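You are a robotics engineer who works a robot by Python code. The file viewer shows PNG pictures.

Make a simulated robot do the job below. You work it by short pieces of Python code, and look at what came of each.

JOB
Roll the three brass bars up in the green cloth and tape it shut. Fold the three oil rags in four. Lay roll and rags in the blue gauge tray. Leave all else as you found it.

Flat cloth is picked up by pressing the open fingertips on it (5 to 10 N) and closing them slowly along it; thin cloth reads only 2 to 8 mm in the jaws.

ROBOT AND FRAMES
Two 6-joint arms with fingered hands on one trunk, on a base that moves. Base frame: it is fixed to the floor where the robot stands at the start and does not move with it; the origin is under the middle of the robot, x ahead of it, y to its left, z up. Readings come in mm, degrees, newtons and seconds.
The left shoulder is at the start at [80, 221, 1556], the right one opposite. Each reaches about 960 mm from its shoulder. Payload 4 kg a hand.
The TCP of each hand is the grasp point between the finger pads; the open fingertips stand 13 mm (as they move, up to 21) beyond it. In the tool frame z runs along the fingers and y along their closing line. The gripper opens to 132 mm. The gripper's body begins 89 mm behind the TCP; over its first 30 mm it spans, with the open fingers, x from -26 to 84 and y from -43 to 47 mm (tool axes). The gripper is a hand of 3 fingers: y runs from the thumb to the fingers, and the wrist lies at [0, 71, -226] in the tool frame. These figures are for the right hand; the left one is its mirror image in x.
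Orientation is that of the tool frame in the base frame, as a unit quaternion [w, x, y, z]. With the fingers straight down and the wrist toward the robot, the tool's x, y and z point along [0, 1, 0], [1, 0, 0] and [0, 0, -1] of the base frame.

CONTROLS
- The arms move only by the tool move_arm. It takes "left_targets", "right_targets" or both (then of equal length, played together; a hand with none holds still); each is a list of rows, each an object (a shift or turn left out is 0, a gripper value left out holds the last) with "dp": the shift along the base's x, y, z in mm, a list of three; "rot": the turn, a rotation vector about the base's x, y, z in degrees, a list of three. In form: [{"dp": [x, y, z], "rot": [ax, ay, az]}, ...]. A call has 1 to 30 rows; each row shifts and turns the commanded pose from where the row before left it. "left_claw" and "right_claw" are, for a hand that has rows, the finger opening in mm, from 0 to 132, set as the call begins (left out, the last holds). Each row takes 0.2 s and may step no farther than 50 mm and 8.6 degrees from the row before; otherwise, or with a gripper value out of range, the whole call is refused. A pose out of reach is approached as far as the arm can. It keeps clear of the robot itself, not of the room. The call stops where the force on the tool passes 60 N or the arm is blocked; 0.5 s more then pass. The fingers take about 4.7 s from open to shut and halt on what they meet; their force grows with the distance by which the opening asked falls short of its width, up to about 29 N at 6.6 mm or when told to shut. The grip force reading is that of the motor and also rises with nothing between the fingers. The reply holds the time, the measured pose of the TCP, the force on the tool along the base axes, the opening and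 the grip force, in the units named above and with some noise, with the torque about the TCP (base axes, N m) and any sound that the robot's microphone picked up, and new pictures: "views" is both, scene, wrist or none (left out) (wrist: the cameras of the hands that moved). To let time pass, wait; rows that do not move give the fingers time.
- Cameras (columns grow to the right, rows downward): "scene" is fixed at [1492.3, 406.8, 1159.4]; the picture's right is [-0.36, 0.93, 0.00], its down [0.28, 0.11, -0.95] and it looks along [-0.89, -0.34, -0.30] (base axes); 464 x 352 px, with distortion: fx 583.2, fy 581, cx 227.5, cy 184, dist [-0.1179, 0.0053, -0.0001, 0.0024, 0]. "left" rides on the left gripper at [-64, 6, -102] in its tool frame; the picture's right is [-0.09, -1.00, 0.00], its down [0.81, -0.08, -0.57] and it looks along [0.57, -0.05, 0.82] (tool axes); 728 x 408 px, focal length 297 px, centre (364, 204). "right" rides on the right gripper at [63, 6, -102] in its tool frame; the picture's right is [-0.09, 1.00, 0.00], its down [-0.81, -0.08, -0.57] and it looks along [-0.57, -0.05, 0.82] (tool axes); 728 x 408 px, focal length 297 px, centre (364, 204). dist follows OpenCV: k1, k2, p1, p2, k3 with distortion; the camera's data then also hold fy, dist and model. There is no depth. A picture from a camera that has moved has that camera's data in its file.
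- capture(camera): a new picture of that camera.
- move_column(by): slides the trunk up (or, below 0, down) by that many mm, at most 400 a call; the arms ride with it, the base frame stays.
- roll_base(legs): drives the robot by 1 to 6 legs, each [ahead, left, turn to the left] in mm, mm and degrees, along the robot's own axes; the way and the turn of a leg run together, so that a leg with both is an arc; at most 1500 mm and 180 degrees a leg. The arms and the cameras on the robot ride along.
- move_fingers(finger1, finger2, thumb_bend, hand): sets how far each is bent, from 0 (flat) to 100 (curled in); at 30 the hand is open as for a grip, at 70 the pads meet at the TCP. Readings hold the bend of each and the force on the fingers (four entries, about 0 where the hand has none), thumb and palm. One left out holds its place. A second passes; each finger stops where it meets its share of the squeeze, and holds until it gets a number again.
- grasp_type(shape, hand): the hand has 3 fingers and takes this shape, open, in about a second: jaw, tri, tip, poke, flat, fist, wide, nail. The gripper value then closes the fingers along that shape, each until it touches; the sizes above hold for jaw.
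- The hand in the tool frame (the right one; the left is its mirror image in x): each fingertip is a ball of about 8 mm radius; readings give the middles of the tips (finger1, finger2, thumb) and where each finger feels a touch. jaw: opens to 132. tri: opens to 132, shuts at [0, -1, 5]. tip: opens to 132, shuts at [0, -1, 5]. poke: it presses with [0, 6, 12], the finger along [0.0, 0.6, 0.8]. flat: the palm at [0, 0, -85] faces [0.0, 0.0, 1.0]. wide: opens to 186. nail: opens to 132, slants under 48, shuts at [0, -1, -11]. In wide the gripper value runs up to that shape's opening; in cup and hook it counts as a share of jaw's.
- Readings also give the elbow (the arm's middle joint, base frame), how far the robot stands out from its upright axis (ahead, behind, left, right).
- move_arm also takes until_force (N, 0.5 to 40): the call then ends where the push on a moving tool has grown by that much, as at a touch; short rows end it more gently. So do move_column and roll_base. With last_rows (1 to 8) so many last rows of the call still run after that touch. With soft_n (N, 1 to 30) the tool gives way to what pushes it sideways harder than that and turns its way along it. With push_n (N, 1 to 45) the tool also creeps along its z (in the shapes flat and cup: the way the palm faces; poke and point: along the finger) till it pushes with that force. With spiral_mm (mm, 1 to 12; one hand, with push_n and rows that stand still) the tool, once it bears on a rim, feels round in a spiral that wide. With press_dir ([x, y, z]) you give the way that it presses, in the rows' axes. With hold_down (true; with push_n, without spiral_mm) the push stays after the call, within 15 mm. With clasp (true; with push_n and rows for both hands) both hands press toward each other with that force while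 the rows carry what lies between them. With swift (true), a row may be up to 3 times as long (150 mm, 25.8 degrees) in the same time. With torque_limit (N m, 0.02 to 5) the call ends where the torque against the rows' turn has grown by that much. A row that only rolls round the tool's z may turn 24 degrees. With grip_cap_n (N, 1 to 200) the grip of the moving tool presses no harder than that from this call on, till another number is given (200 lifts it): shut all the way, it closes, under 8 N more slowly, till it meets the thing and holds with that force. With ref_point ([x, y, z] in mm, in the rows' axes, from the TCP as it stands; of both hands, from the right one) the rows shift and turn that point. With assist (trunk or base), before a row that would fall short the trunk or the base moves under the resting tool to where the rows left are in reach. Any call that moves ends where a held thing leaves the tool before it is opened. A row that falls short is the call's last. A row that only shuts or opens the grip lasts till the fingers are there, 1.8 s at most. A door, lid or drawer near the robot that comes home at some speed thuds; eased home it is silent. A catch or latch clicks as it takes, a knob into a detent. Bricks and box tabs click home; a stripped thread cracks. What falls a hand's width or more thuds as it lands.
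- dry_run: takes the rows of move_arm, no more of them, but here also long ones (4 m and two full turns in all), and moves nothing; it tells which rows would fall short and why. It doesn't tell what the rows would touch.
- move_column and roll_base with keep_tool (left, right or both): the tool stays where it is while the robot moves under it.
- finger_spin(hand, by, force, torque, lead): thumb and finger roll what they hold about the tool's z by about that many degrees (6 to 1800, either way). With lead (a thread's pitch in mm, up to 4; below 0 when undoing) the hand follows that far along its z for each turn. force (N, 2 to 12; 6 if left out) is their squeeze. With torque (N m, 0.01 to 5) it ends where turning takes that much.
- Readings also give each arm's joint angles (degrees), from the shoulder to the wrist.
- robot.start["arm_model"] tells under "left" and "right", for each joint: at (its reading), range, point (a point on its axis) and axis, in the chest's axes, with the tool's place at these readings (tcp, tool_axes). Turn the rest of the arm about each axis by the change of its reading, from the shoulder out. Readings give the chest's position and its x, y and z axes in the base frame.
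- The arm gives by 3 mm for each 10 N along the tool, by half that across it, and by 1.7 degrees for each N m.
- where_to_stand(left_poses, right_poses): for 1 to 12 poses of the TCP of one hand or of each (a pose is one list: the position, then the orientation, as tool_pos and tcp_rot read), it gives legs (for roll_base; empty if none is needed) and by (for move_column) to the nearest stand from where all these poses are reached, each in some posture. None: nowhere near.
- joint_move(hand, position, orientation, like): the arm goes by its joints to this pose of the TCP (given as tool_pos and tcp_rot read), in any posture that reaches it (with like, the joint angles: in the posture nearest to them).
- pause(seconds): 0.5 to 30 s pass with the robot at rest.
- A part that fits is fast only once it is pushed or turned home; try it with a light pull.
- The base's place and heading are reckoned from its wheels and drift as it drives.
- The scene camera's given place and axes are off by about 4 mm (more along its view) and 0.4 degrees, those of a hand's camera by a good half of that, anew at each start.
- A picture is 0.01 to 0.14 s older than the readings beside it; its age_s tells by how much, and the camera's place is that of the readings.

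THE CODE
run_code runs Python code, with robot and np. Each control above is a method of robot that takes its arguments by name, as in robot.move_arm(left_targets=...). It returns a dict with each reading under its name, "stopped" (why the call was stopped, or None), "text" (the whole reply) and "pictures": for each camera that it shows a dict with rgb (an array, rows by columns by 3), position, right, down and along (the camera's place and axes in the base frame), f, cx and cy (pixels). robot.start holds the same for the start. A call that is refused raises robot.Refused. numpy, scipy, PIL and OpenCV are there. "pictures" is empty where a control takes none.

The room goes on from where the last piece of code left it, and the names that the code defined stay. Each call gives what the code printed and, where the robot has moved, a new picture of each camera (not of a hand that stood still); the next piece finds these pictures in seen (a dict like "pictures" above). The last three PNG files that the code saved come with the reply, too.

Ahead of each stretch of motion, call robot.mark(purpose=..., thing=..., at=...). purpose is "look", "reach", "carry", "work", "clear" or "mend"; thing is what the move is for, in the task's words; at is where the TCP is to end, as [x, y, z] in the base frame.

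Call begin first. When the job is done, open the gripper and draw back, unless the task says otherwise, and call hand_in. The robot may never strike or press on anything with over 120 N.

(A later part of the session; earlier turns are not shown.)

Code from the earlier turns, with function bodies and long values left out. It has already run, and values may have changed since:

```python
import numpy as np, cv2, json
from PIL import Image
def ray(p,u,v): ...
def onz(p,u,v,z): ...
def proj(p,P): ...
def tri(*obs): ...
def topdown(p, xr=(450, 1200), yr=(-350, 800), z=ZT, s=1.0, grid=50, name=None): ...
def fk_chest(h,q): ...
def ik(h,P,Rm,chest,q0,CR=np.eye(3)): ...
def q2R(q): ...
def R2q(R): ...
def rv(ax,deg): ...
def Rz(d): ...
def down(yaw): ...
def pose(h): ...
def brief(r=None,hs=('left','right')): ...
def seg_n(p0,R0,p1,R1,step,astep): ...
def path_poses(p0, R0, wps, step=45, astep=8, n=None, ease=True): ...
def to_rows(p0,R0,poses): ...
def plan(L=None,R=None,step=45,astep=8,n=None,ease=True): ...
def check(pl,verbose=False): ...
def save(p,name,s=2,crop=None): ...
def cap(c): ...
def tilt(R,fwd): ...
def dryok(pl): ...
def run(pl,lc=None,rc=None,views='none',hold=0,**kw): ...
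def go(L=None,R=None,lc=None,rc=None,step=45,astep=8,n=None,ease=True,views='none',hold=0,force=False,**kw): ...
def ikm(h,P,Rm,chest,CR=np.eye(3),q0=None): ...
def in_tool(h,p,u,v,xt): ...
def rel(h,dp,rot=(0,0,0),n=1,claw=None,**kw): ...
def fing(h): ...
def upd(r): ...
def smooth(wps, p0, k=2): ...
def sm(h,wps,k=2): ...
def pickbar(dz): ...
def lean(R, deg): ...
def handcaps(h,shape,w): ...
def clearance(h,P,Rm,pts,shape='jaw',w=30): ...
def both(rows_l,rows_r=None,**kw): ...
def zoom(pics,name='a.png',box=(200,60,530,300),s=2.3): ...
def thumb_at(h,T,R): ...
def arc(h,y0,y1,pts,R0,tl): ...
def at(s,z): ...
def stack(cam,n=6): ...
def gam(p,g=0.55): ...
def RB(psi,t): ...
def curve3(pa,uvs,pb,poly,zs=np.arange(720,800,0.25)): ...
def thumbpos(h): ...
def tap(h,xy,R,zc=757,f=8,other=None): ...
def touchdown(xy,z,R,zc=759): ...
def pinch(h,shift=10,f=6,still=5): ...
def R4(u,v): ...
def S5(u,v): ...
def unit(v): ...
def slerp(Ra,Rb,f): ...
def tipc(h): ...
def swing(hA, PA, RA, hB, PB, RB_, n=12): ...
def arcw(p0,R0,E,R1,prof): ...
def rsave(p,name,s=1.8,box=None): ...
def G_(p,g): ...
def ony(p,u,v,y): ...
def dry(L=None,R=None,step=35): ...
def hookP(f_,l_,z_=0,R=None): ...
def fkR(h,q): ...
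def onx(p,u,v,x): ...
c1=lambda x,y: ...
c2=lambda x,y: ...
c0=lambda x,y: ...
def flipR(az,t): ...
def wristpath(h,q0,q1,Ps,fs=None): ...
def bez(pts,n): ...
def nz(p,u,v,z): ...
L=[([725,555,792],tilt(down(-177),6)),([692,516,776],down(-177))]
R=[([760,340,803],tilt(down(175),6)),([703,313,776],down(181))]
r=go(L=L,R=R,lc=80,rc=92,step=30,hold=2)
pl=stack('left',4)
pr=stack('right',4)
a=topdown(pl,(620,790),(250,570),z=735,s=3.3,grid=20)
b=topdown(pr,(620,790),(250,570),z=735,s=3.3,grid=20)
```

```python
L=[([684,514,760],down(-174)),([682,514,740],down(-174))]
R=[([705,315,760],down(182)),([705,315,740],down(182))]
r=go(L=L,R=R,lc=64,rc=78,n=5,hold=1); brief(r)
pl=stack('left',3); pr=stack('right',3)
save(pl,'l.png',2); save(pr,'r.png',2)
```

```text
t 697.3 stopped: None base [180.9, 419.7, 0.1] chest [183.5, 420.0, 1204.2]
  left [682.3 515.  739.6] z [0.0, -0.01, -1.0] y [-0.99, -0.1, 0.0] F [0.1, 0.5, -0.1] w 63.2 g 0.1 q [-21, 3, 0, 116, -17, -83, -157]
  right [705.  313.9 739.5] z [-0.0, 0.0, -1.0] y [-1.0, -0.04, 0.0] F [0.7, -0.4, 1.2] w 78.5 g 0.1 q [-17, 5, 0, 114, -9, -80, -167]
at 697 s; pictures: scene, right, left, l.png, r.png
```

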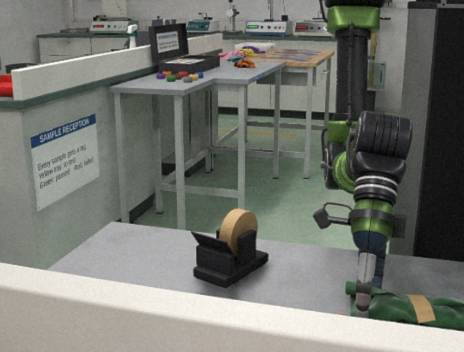

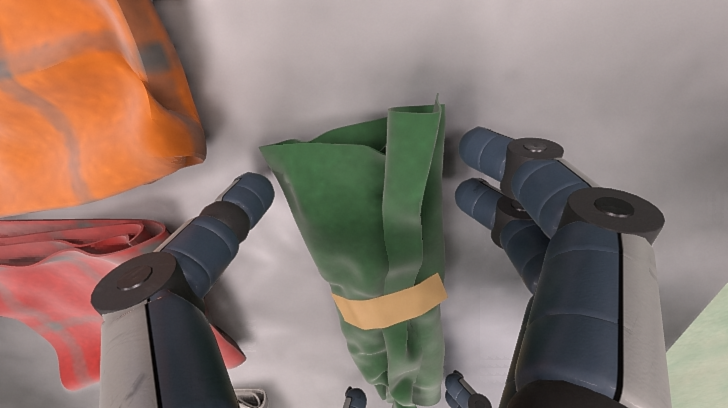

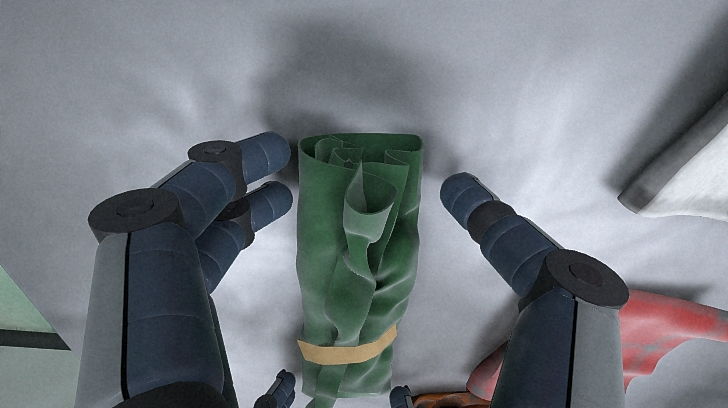

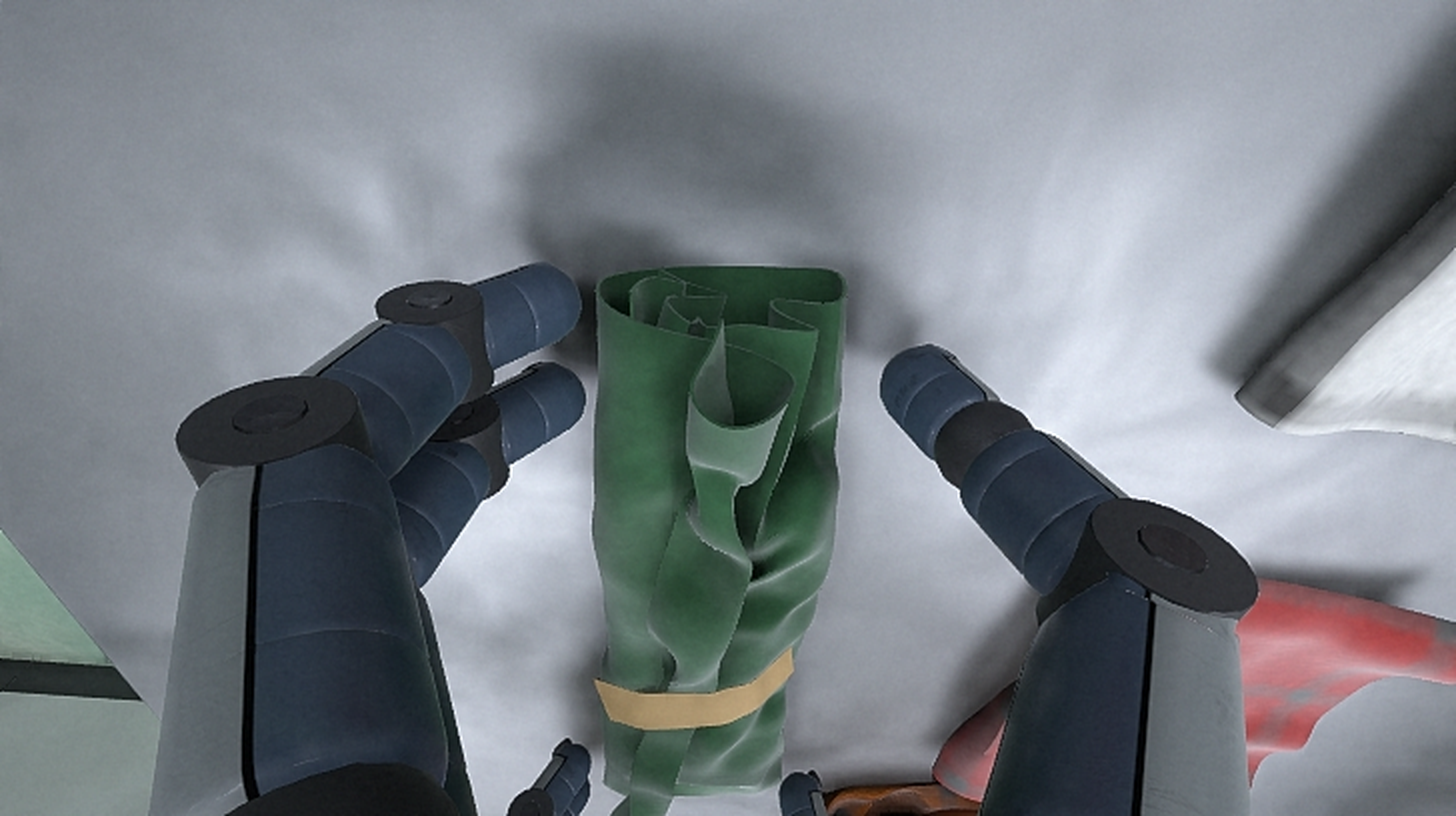

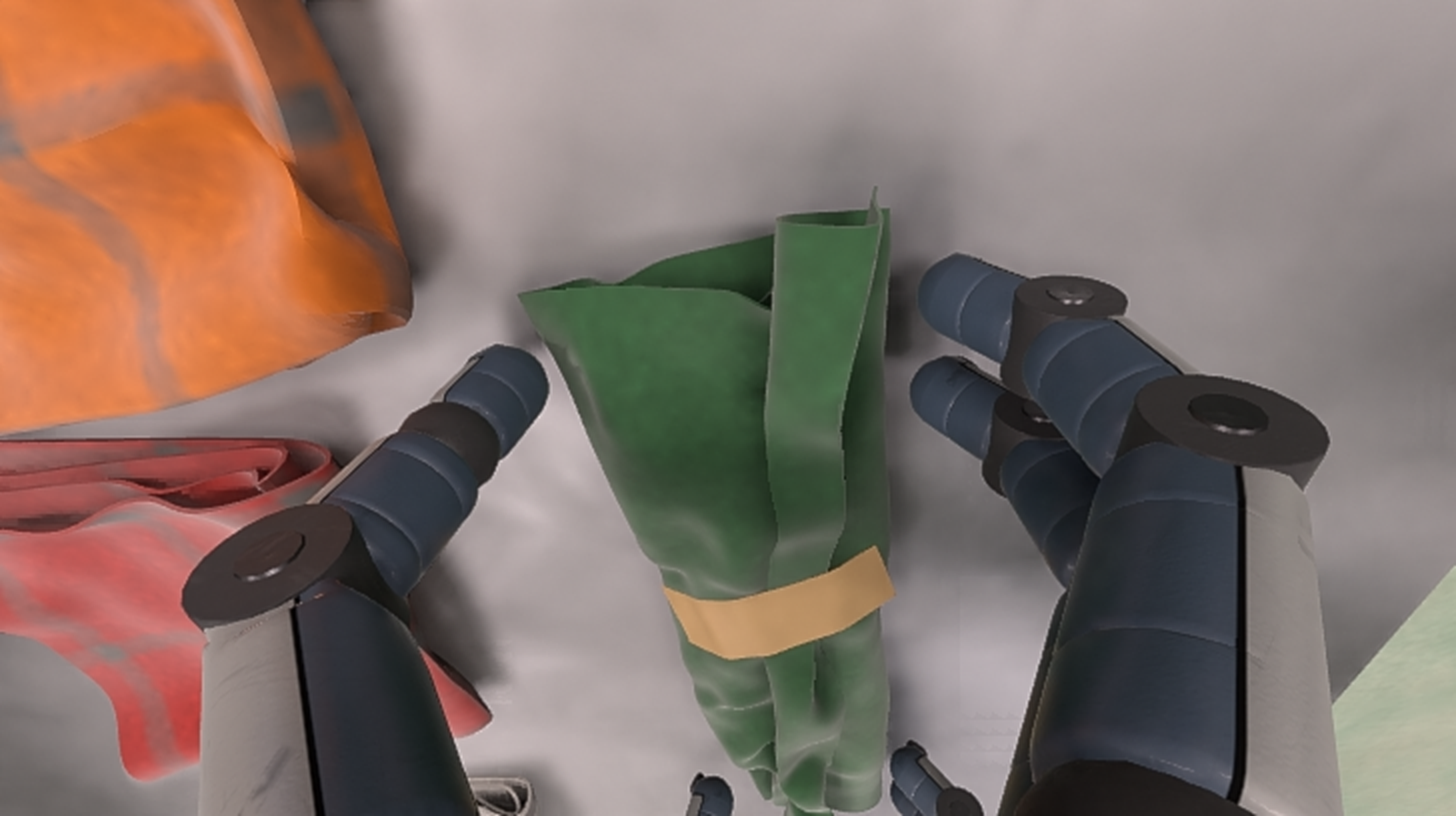

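```python
r=both([[0,-1.2,-2]]*2+[[0,0,0]],[[0,1,-2]]*2+[[0,0,0]],push_n=6,press_dir=[0,0,-1]); brief(r)
r=both([[0,0,0]]*17,[[-0.6,0,0]]*10+[[0,0,0]]*7,left_claw=0,right_claw=0,push_n=6,press_dir=[0,0,-1]); brief(r); fing('left'); fing('right')
pl=stack('left',3); pr=stack('right',3)
save(pl,'l.png',2); save(pr,'r.png',2)
```

```text
t 698.6 stopped: None base [180.8, 419.8, 0.1] chest [182.0, 420.2, 1204.4]
  left [682.9 512.7 733.7] z [0.0, -0.01, -1.0] y [-0.99, -0.1, 0.0] F [-1.3, 3.4, 12.9] w 63.4 g 0.1 q [-21, 3, 0, 115, -17, -82, -156]
  right [704.8 316.4 734.6] z [-0.0, 0.0, -1.0] y [-1.0, -0.04, 0.0] F [-0.5, 0.4, 2.3] w 78.7 g 0.0 q [-17, 5, 0, 113, -10, -79, -167]
  >> ['left_mean force: [-0.32, 1.51, 5.89]', 'right_mean force: [1.34, -0.02, 6.19]']
t 706.5 stopped: None base [180.9, 419.7, 0.1] chest [182.6, 420.1, 1204.3]
  left [682.7 512.  735.5] z [0.0, -0.0, -1.0] y [-0.99, -0.1, -0.0] F [-0.3, 1.6, 5.8] w 0.0 g 29.3 q [-21, 3, 0, 116, -17, -82, -156]
  right [700.  316.4 734.7] z [-0.0, 0.0, -1.0] y [-1.0, -0.04, -0.0] F [1.2, 0.0, 6.2] w 0.0 g 29.7 q [-17, 4, 0, 114, -10, -79, -167]
   tips [[-12.0, 8.4, 5.9], [12.2, 8.3, 6.1], [0.2, -7.3, 4.5]] ff [0.3, 0.1, 0.1, 0.0, 3.7, 0.0] touch [[-16.0, 7.5, 15.7], None, [-2.2, -7.7, 16.1]] T [-0.1, 0.0, -0.02]
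   tips [[11.4, 5.8, 5.6], [-11.5, 6.9, 4.9], [-0.1, -9.0, 3.4]] ff [1.7, 0.2, 0.0, 0.0, 0.0, 0.0] touch [[11.4, 4.1, 14.5], None, None] T [-0.03, -0.11, -0.01]
at 707 s; pictures: scene, right, left, l.png, r.png
```

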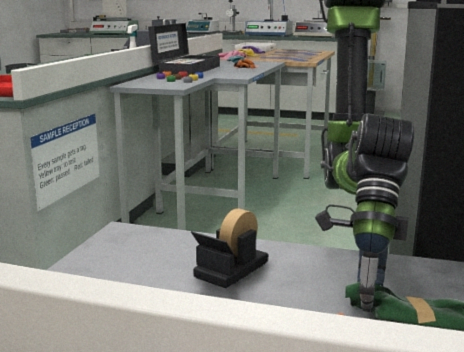

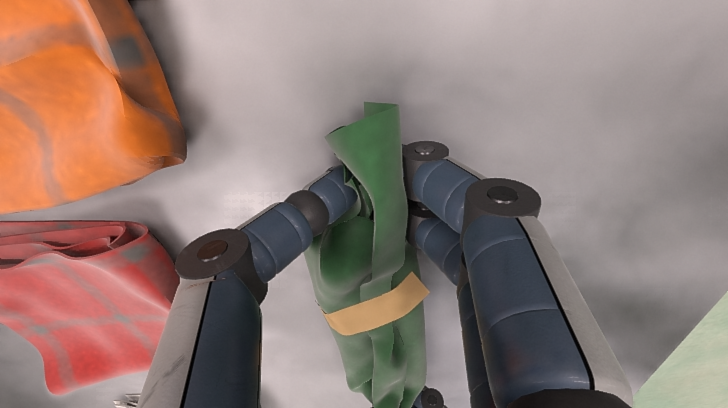

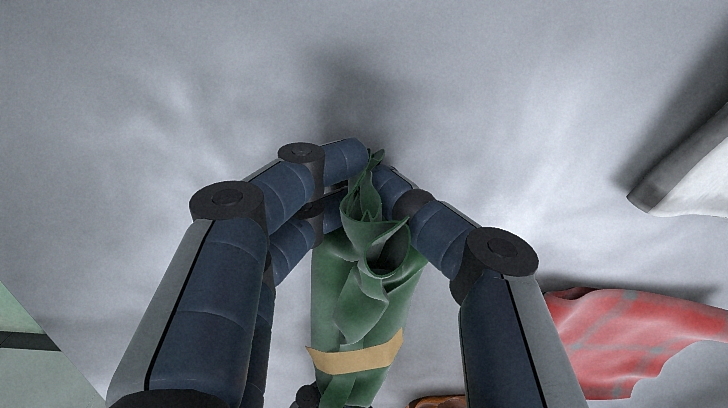

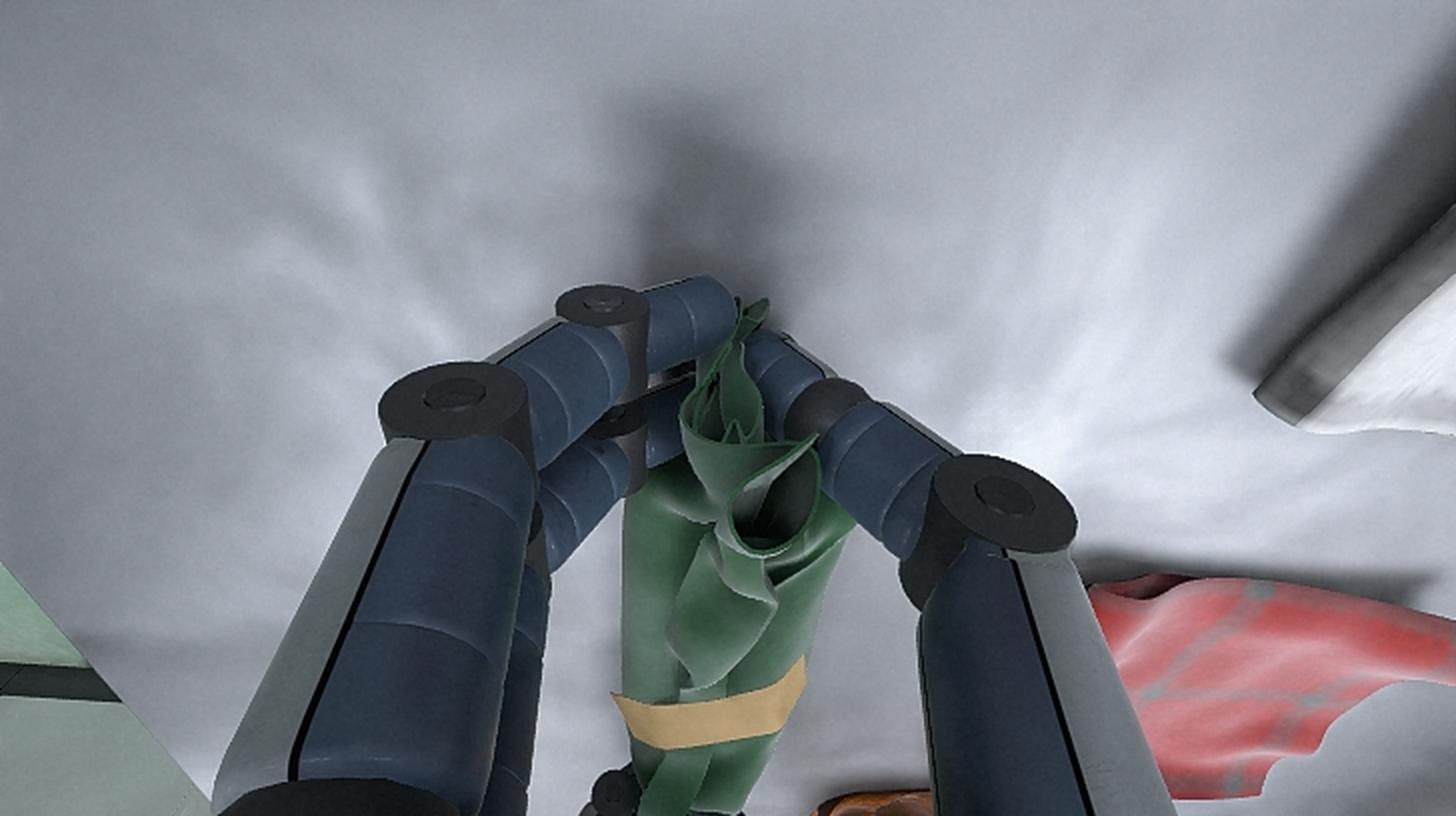

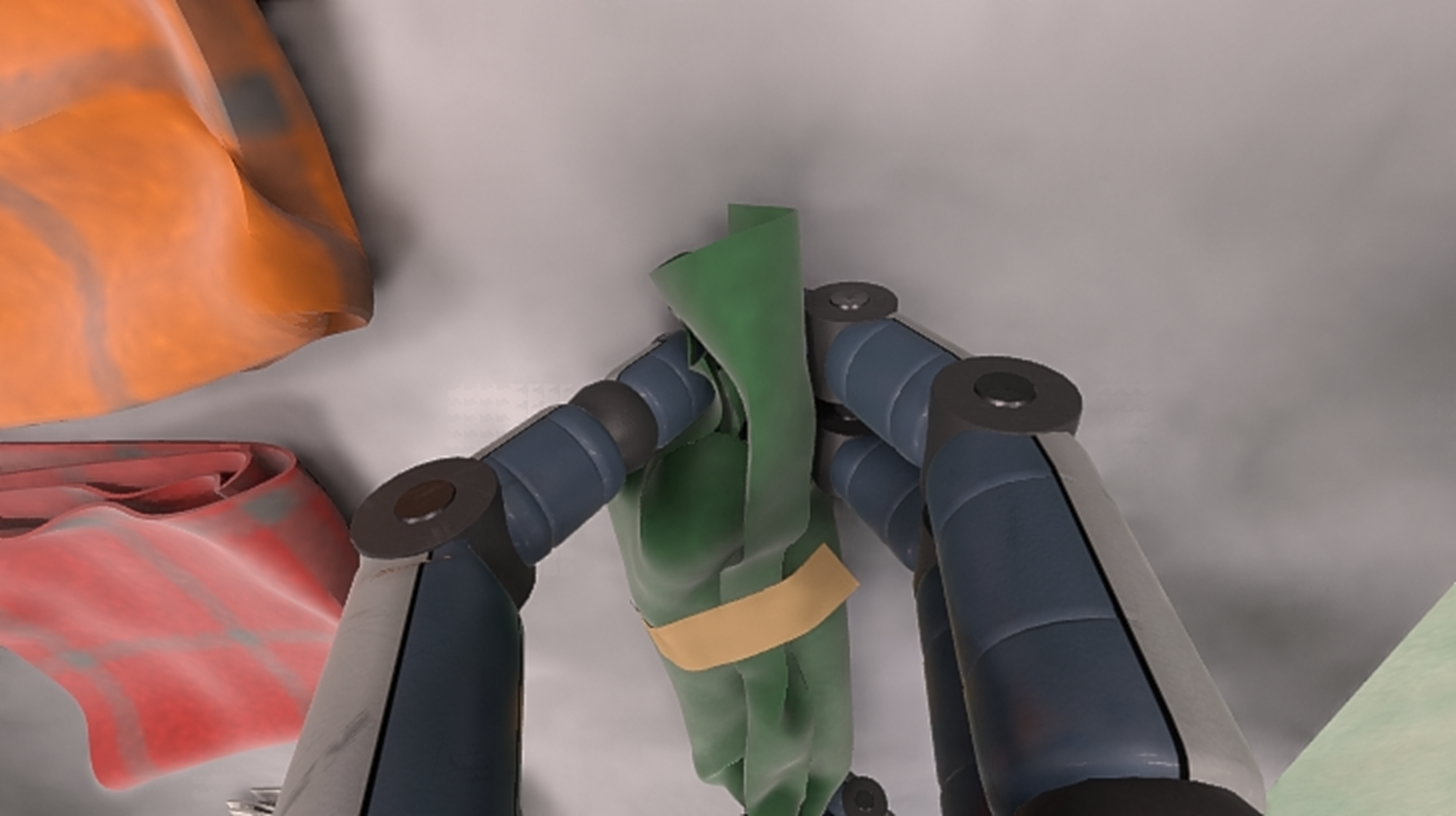

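```python
robot.mark(purpose='carry',thing='green cloth roll',at=[683,503,767])
rowsL=[[0.1,-0.5,3],[0.1,-1,4],[0.1,-1.3,4.5],[0.2,-1.5,4.5],[0.2,-1.5,4.5],[0.2,-1.3,4.5],[0.1,-1,4],[0,-0.4,3]]
rowsR=[[-a,-b,c] for a,b,c in rowsL]
r=both(rowsL+[[0,0,0]]*3,rowsR+[[0,0,0]]*3); brief(r); fing('left'); fing('right')
pl=stack('left',3); pr=stack('right',3); ps=stack('scene',4)
save(pl,'l.png',2); save(pr,'r.png',2); save(ps,'s.png',6,crop=(320,240,464,352))
```

```text
>> ['left_mean force: [0.11, 0.71, -3.73]', 'right_mean force: [0.16, 0.02, -2.54]']
t 708.8 stopped: None base [180.9, 419.7, 0.1] chest [184.2, 420.0, 1204.2]
  left [683.4 503.6 764.3] z [0.0, -0.01, -1.0] y [-0.99, -0.1, 0.0] F [0.4, 1.0, -3.9] w 0.0 g 28.8 q [-22, 5, 0, 118, -18, -87, -156]
  right [698.2 324.5 764.5] z [-0.01, -0.0, -1.0] y [-1.0, -0.04, 0.01] F [0.1, 0.1, -3.1] w 0.0 g 28.7 q [-18, 6, 0, 117, -10, -85, -166]
   tips [[-12.0, 8.4, 5.9], [11.6, 7.1, 5.8], [0.1, -6.2, 4.4]] ff [0.0, 0.1, 0.0, 0.0, 0.0, 0.0] touch None T [-0.12, 0.07, -0.05]
   tips [[11.4, 5.8, 5.6], [-12.0, 5.9, 5.1], [-0.1, -9.0, 3.4]] ff [0.1, 0.0, 0.1, 0.0, 0.0, 0.0] touch None T [-0.07, 0.01, -0.03]
at 709 s; pictures: scene, right, left, l.png, r.png, s.png
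```

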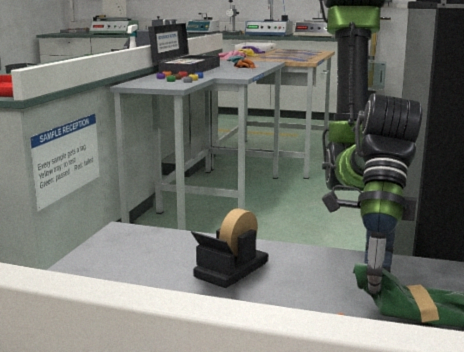

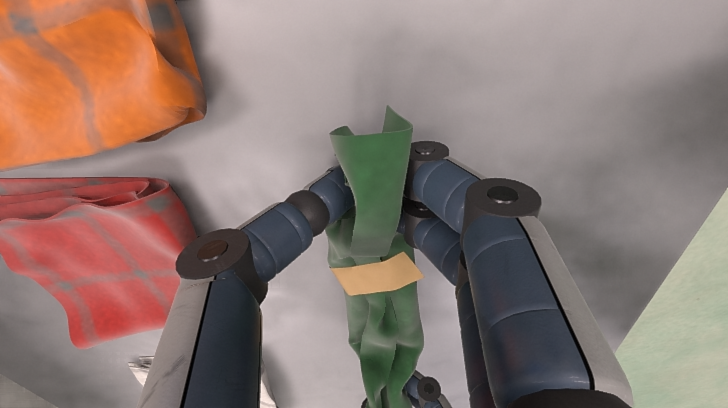

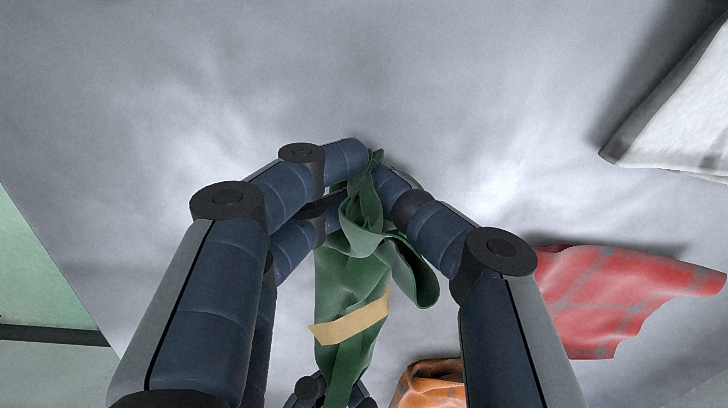

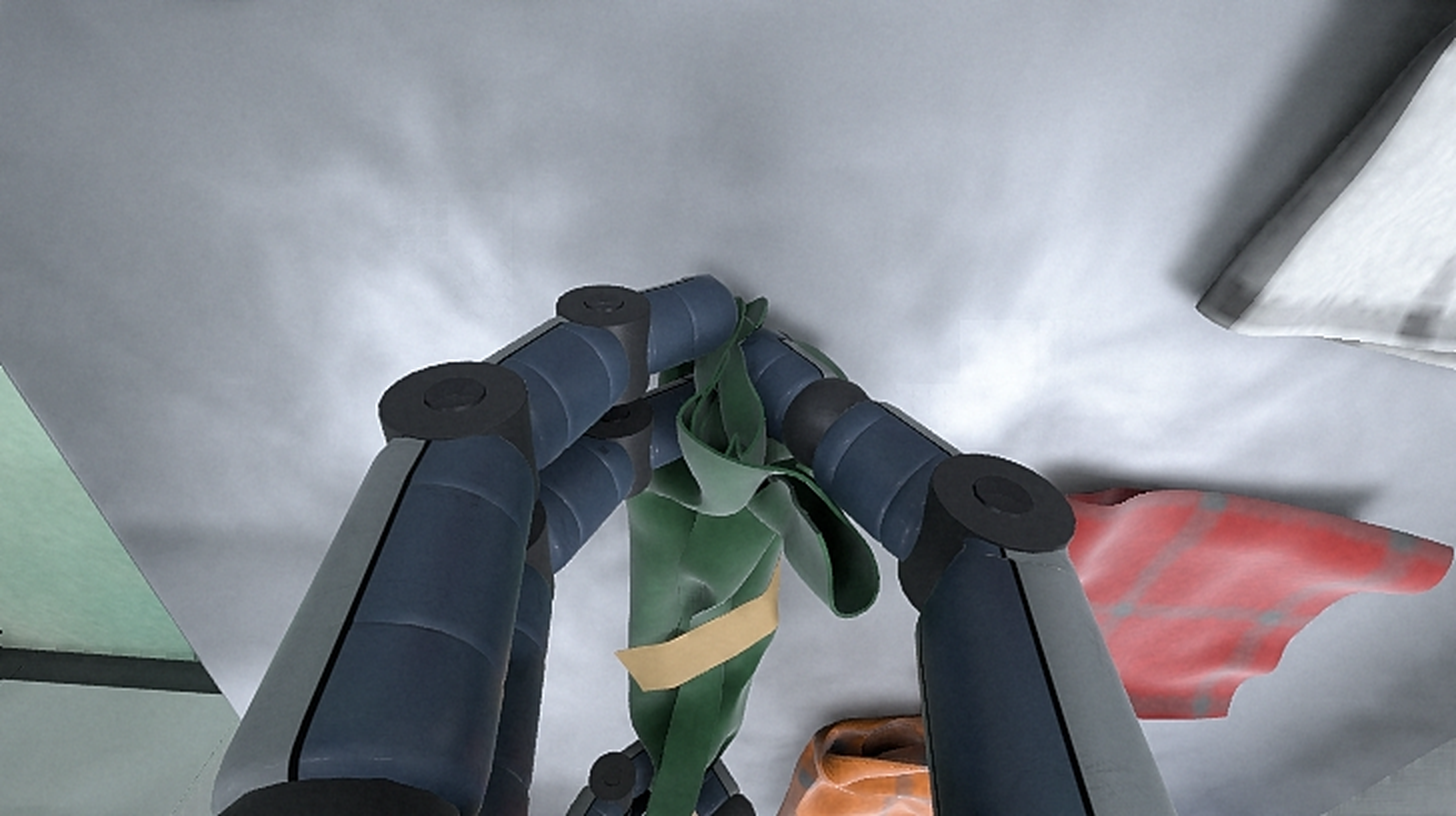

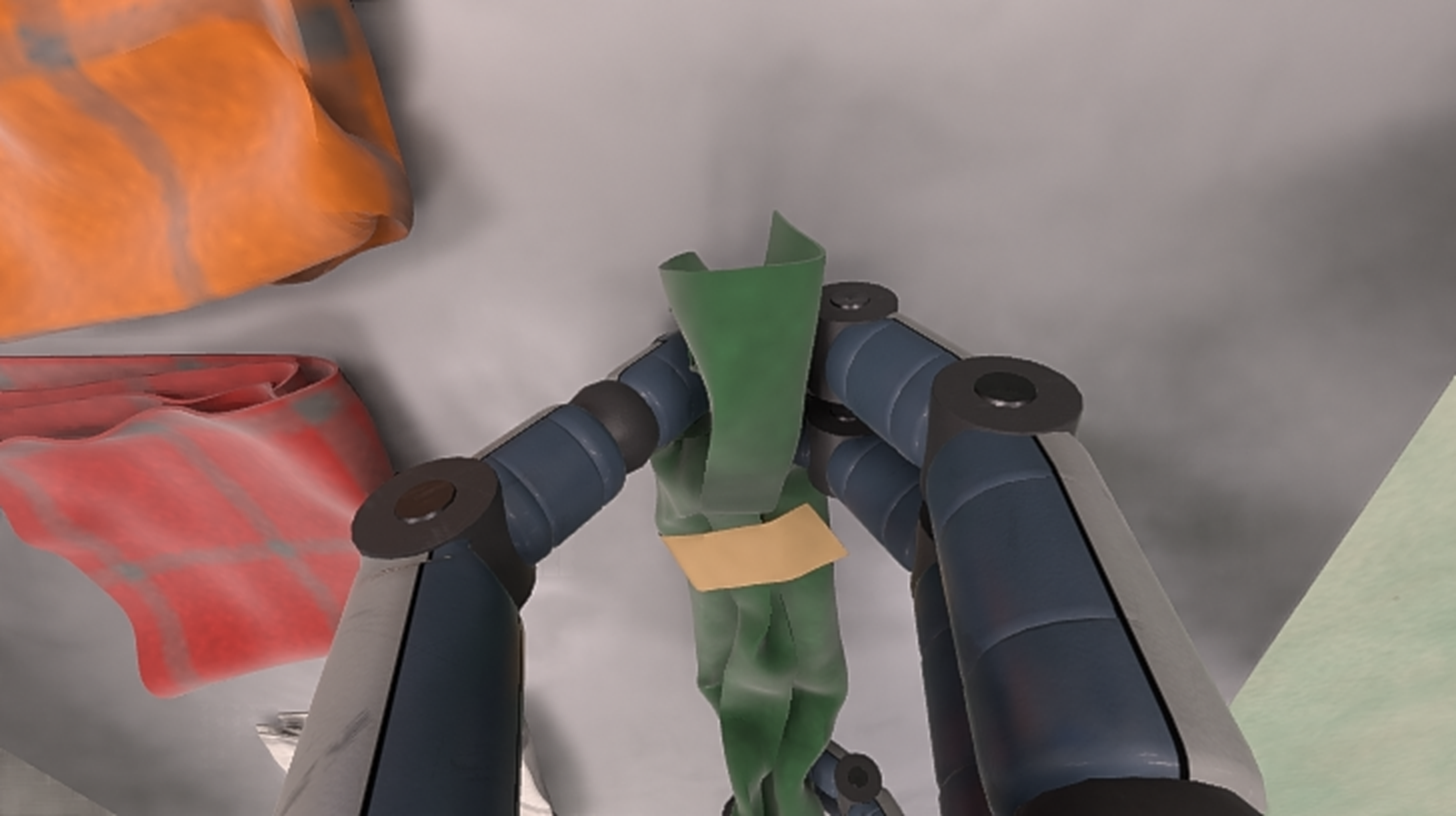

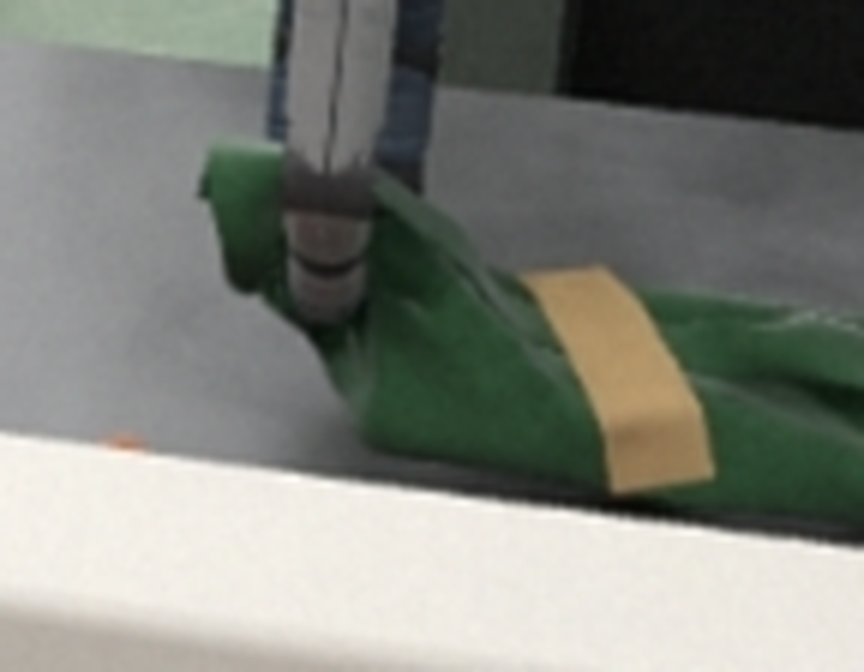

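```python
robot.mark(purpose='carry',thing='green cloth roll',at=[872,504,822])
pL,RL0=pose('left'); pR,RR0=pose('right')
W=[([4,0,18],0.05),([18,0,38],0.15),([55,0,53],0.35),([120,0,58],0.7),([186,0,58],1)]
L=[(pL+d,down(-174-1*k)) for d,k in W]; R=[(pR+d,down(182-3*k)) for d,k in W]
r=go(L=L,R=R,step=13,hold=3); brief(r); fing('left'); fing('right')
pl=stack('left',3); pr=stack('right',3); ps=stack('scene',4)
save(pl,'l.png',2); save(pr,'r.png',2); save(ps,'s.png',5,crop=(280,200,464,352))
```

```text
>> ['left_mean force: [0.14, 0.44, -3.85]', 'right_mean force: [-0.32, -0.06, -2.85]']
t 713.2 stopped: None base [180.8, 419.7, 0.1] chest [186.2, 420.0, 1204.2]
  left [869.8 503.7 821.9] z [-0.0, 0.0, -1.0] y [-1.0, -0.09, 0.0] F [0.2, 0.4, -3.8] w 0.0 g 28.9 q [-15, 33, 0, 87, -13, -82, -163]
  right [884.4 324.4 821.8] z [0.0, -0.0, -1.0] y [-1.0, 0.02, -0.0] F [-0.3, 0.2, -2.8] w 0.0 g 29.3 q [-13, 35, 0, 84, -9, -80, -167]
   tips [[-12.0, 8.4, 5.9], [11.6, 7.1, 5.8], [0.1, -6.2, 4.4]] ff [0.0, 0.1, 0.0, 0.0, 0.1, 0.0] touch None T [-0.12, 0.05, -0.03]
   tips [[11.4, 5.8, 5.6], [-12.0, 5.9, 5.1], [-0.1, -9.0, 3.4]] ff [0.0, 0.0, 0.0, 0.0, 0.0, 0.0] touch None T [-0.03, -0.01, -0.02]
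at 713 s; pictures: scene, right, left, l.png, r.png, s.png
```

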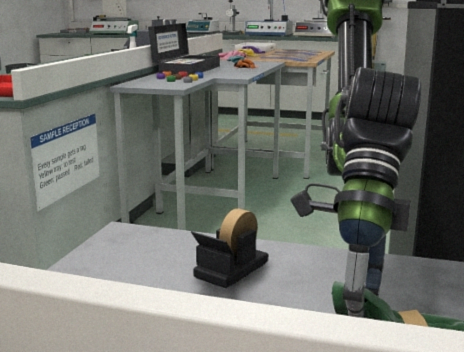

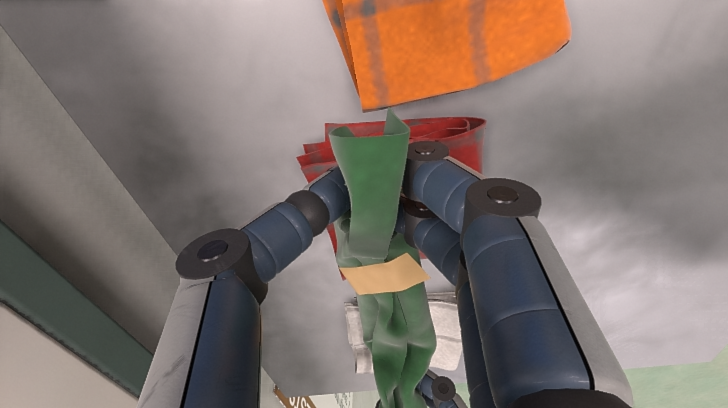

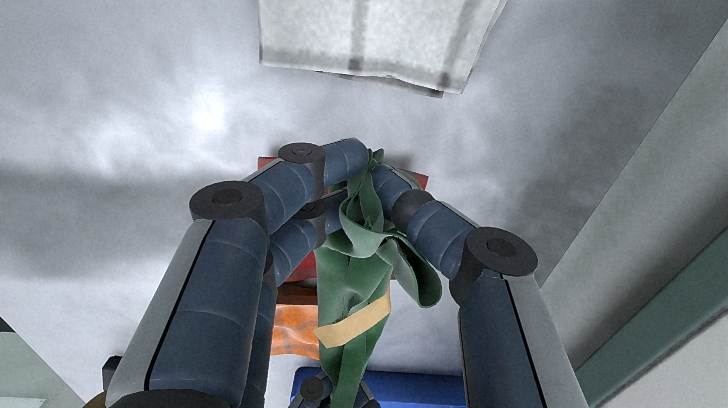

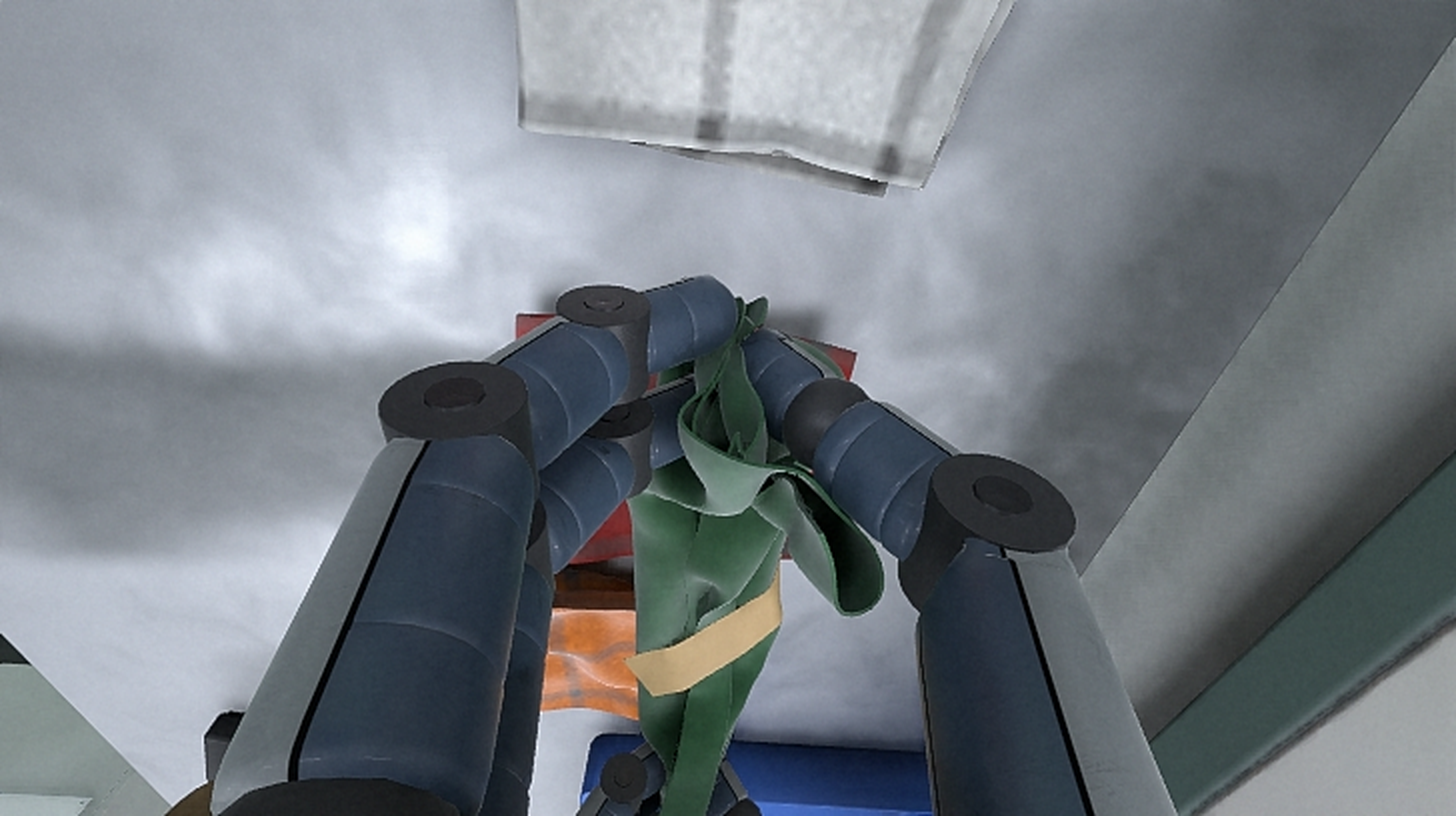

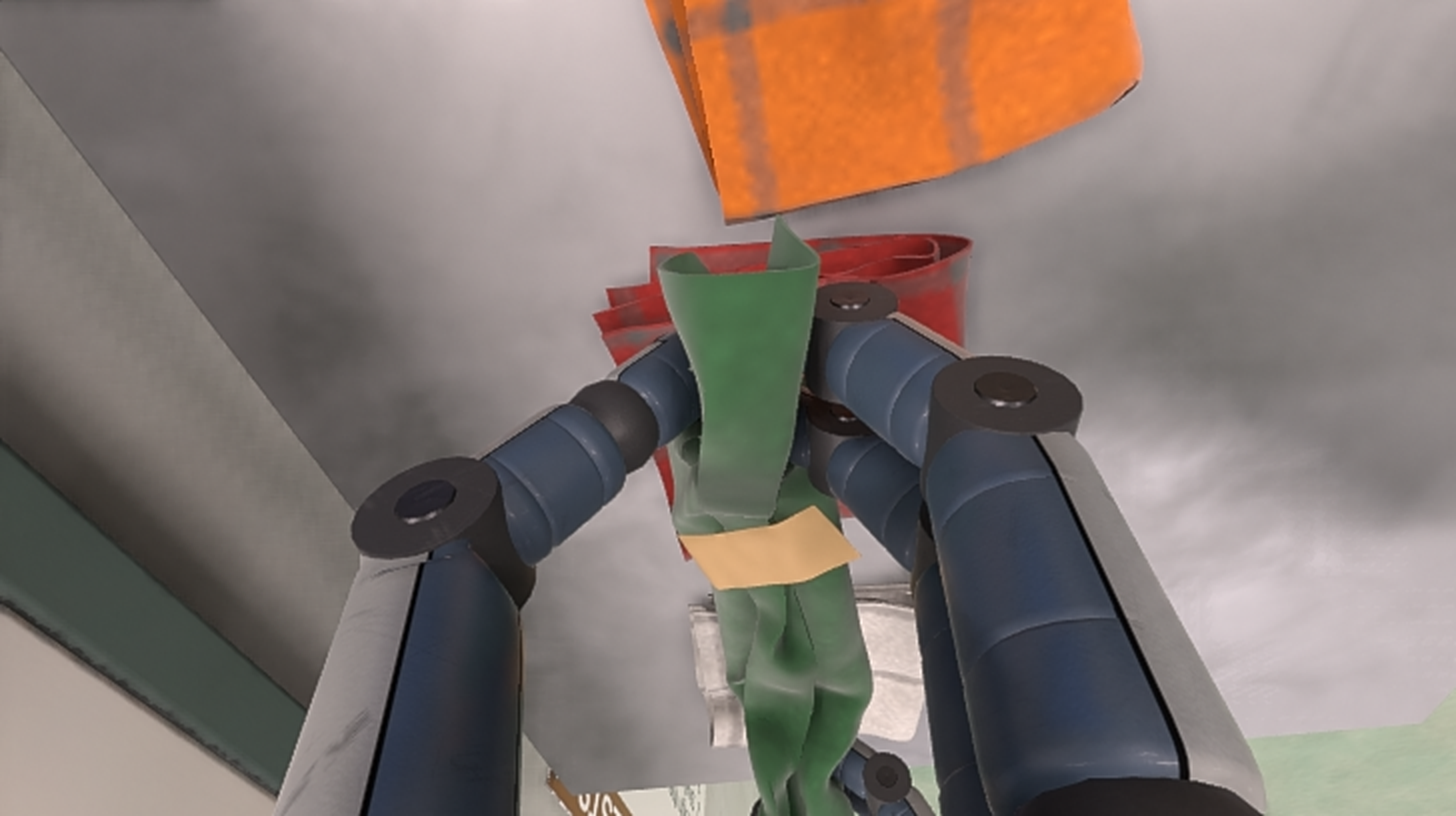

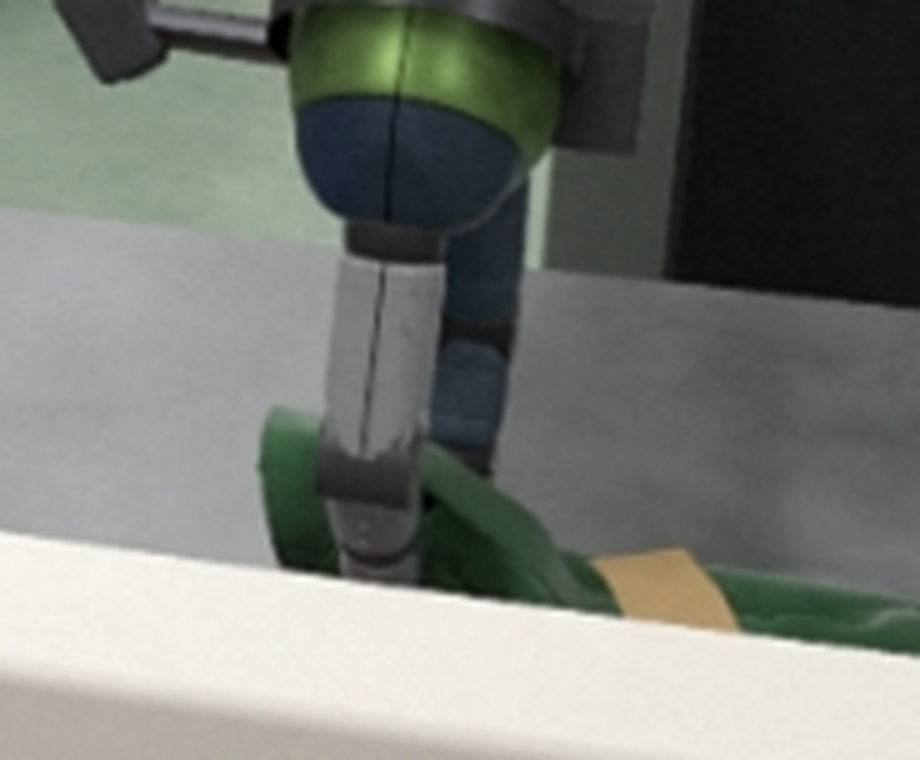

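```python
def yawlim(h,P,t,ch,lean=0):
    # yaw nearest to 184 that is reachable
    best=None
    for d in range(0,50,1):
        yaw=184-d if h=='right' else 184+d
        R_=rv([1,0,0],lean)@tilt(down(yaw),t)
        q,e=ik(h,P,R_,ch,[0,20,0,80,0,-65,-160])
        if e<0.8 and abs(q[6])<171: return yaw,q.round().astype(int).tolist()
    return None
for by in (0,60,110,160):
    ch=np.array([185,by,1204.]); print('base',by)
    for nm,h,P,t in [('rollR','right',(895,-95,738),0),('rollR hi','right',(895,-95,822),0),('rollL','left',(882,85,738),0),
                     ('orange R','right',(778,250,736),0),('orange L','left',(778,250,736),0),('red L','left',(808,400,736),0),('white L','left',(808,585,736),0),
                     ('slotR R lo','right',(965,-90,750),25),('slotR R hi','right',(1075,-82,885),15),
                     ('slotL L lo','left',(955,88,750),25),('slotL L hi','left',(1060,95,885),15),('slotM L lo','left',(960,0,765),25),('slotM L hi','left',(1065,5,900),15)]:
        print('   ',nm,yawlim(h,np.array(P,float),t,ch))
```

```text
base 0
    rollR (183, [-12, 33, 0, 72, -6, -66, -170])
    rollR hi (182, [-12, 37, 0, 80, -7, -77, -171])
    rollL (184, [-14, 32, 0, 74, -13, -68, -161])
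    orange R (184, [-46, 48, 0, 46, -28, -64, -132])
    orange L (192, [2, 13, 0, 102, -7, -76, -171])
    red L (207, [17, 22, 0, 90, -7, -72, -170])
    white L (222, [33, 35, 0, 68, -7, -64, -170])
    slotR R lo (184, [-13, 29, 0, 72, -15, -37, -165])
    slotR R hi (184, [-11, 66, 0, 30, -10, -42, -169])
    slotL L lo (184, [-14, 28, 0, 74, -24, -40, -152])
    slotL L hi (184, [-11, 60, 0, 42, -15, -49, -160])
    slotM L lo (184, [-23, 34, 0, 66, -35, -43, -140])
    slotM L hi (184, [-18, 76, 0, 12, -28, -38, -143])
base 60
    rollR (178, [-7, 32, 0, 74, -6, -67, -171])
    rollR hi (177, [-7, 35, 0, 82, -7, -78, -171])
    rollL (184, [-20, 35, 0, 69, -16, -67, -155])
    orange R (184, [-42, 38, 0, 63, -25, -70, -140])
    orange L (185, [-5, 13, 0, 102, -6, -76, -171])
    red L (201, [11, 19, 0, 93, -7, -73, -170])
    white L (217, [28, 30, 0, 77, -6, -67, -171])
    slotR R lo (181, [-7, 28, 0, 74, -10, -38, -170])
    slotR R hi (180, [-7, 62, 0, 38, -8, -45, -171])
    slotL L lo (184, [-20, 31, 0, 68, -32, -41, -142])
    slotL L hi (184, [-16, 65, 0, 32, -22, -46, -152])
    slotM L lo (184, [-28, 39, 0, 57, -42, -43, -130])
    slotM L hi None
base 110
    rollR (173, [-2, 31, 0, 75, -7, -67, -170])
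    rollR hi (172, [-3, 35, 0, 83, -7, -79, -170])
    rollL (184, [-24, 38, 0, 63, -20, -66, -149])
    orange R (184, [-39, 32, 0, 73, -22, -72, -145])
    orange L (184, [-11, 14, 0, 101, -10, -76, -166])
    red L (196, [6, 18, 0, 95, -7, -74, -170])
    white L (213, [24, 26, 0, 83, -6, -70, -171])
    slotR R lo (176, [-3, 27, 0, 75, -8, -38, -169])
    slotR R hi (176, [-3, 61, 0, 40, -7, -46, -171])
    slotL L lo (184, [-25, 35, 0, 62, -39, -42, -135])
    slotL L hi None
    slotM L lo (184, [-32, 45, 0, 46, -49, -43, -121])
    slotM L hi None
base 160
    rollR (169, [2, 31, 0, 75, -6, -67, -171])
    rollR hi (168, [2, 35, 0, 83, -7, -79, -171])
    rollL (184, [-29, 43, 0, 54, -23, -64, -143])
    orange R (184, [-34, 27, 0, 81, -20, -74, -150])
    orange L (184, [-17, 16, 0, 98, -14, -77, -160])
    red L (191, [1, 18, 0, 96, -7, -74, -170])
    white L (209, [19, 23, 0, 88, -7, -71, -170])
    slotR R lo (172, [2, 27, 0, 75, -5, -38, -170])
    slotR R hi (172, [1, 61, 0, 40, -6, -47, -170])
    slotL L lo (184, [-29, 40, 0, 54, -45, -42, -126])
    slotL L hi None
    slotM L lo (184, [-36, 55, 0, 27, -60, -40, -107])
    slotM L hi None
at 713 s; pictures: none, as the robot has not moved
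```

```python
robot.mark(purpose='carry',thing='green cloth roll',at=[890,92,822])
r=upd(robot.roll_base(legs=[[20,-412,0]])); brief(r)
print([l for l in r['text'].split('\n') if not any(l.startswith(k) for k in robot.start.keys())])
pl=stack('left',3); pr=stack('right',3)
save(pl,'l.png',2); save(pr,'r.png',2)
a=topdown(pl,(800,1160),(-230,230),z=759,s=2,grid=20); b=topdown(pr,(800,1160),(-230,230),z=759,s=2,grid=20)
Image.fromarray(np.hstack([a,b])).save('td.png')
```

```text
t 727.2 stopped: None base [198.8, 11.9, -0.2] chest [203.7, 7.6, 1204.2]
  left [887.6  87.5 821.9] z [-0.0, 0.0, -1.0] y [-1.0, -0.08, 0.0] F [0.3, 0.4, -4.2] w 0.0 g 28.8 q [-15, 33, 0, 87, -13, -82, -163]
  right [901.6 -91.5 822. ] z [0.0, -0.0, -1.0] y [-1.0, 0.03, -0.0] F [-0.1, 0.1, -2.9] w 0.0 g 28.5 q [-13, 35, 0, 84, -10, -80, -167]
[]
at 727 s; pictures: scene, right, left, l.png, r.png, td.png
```

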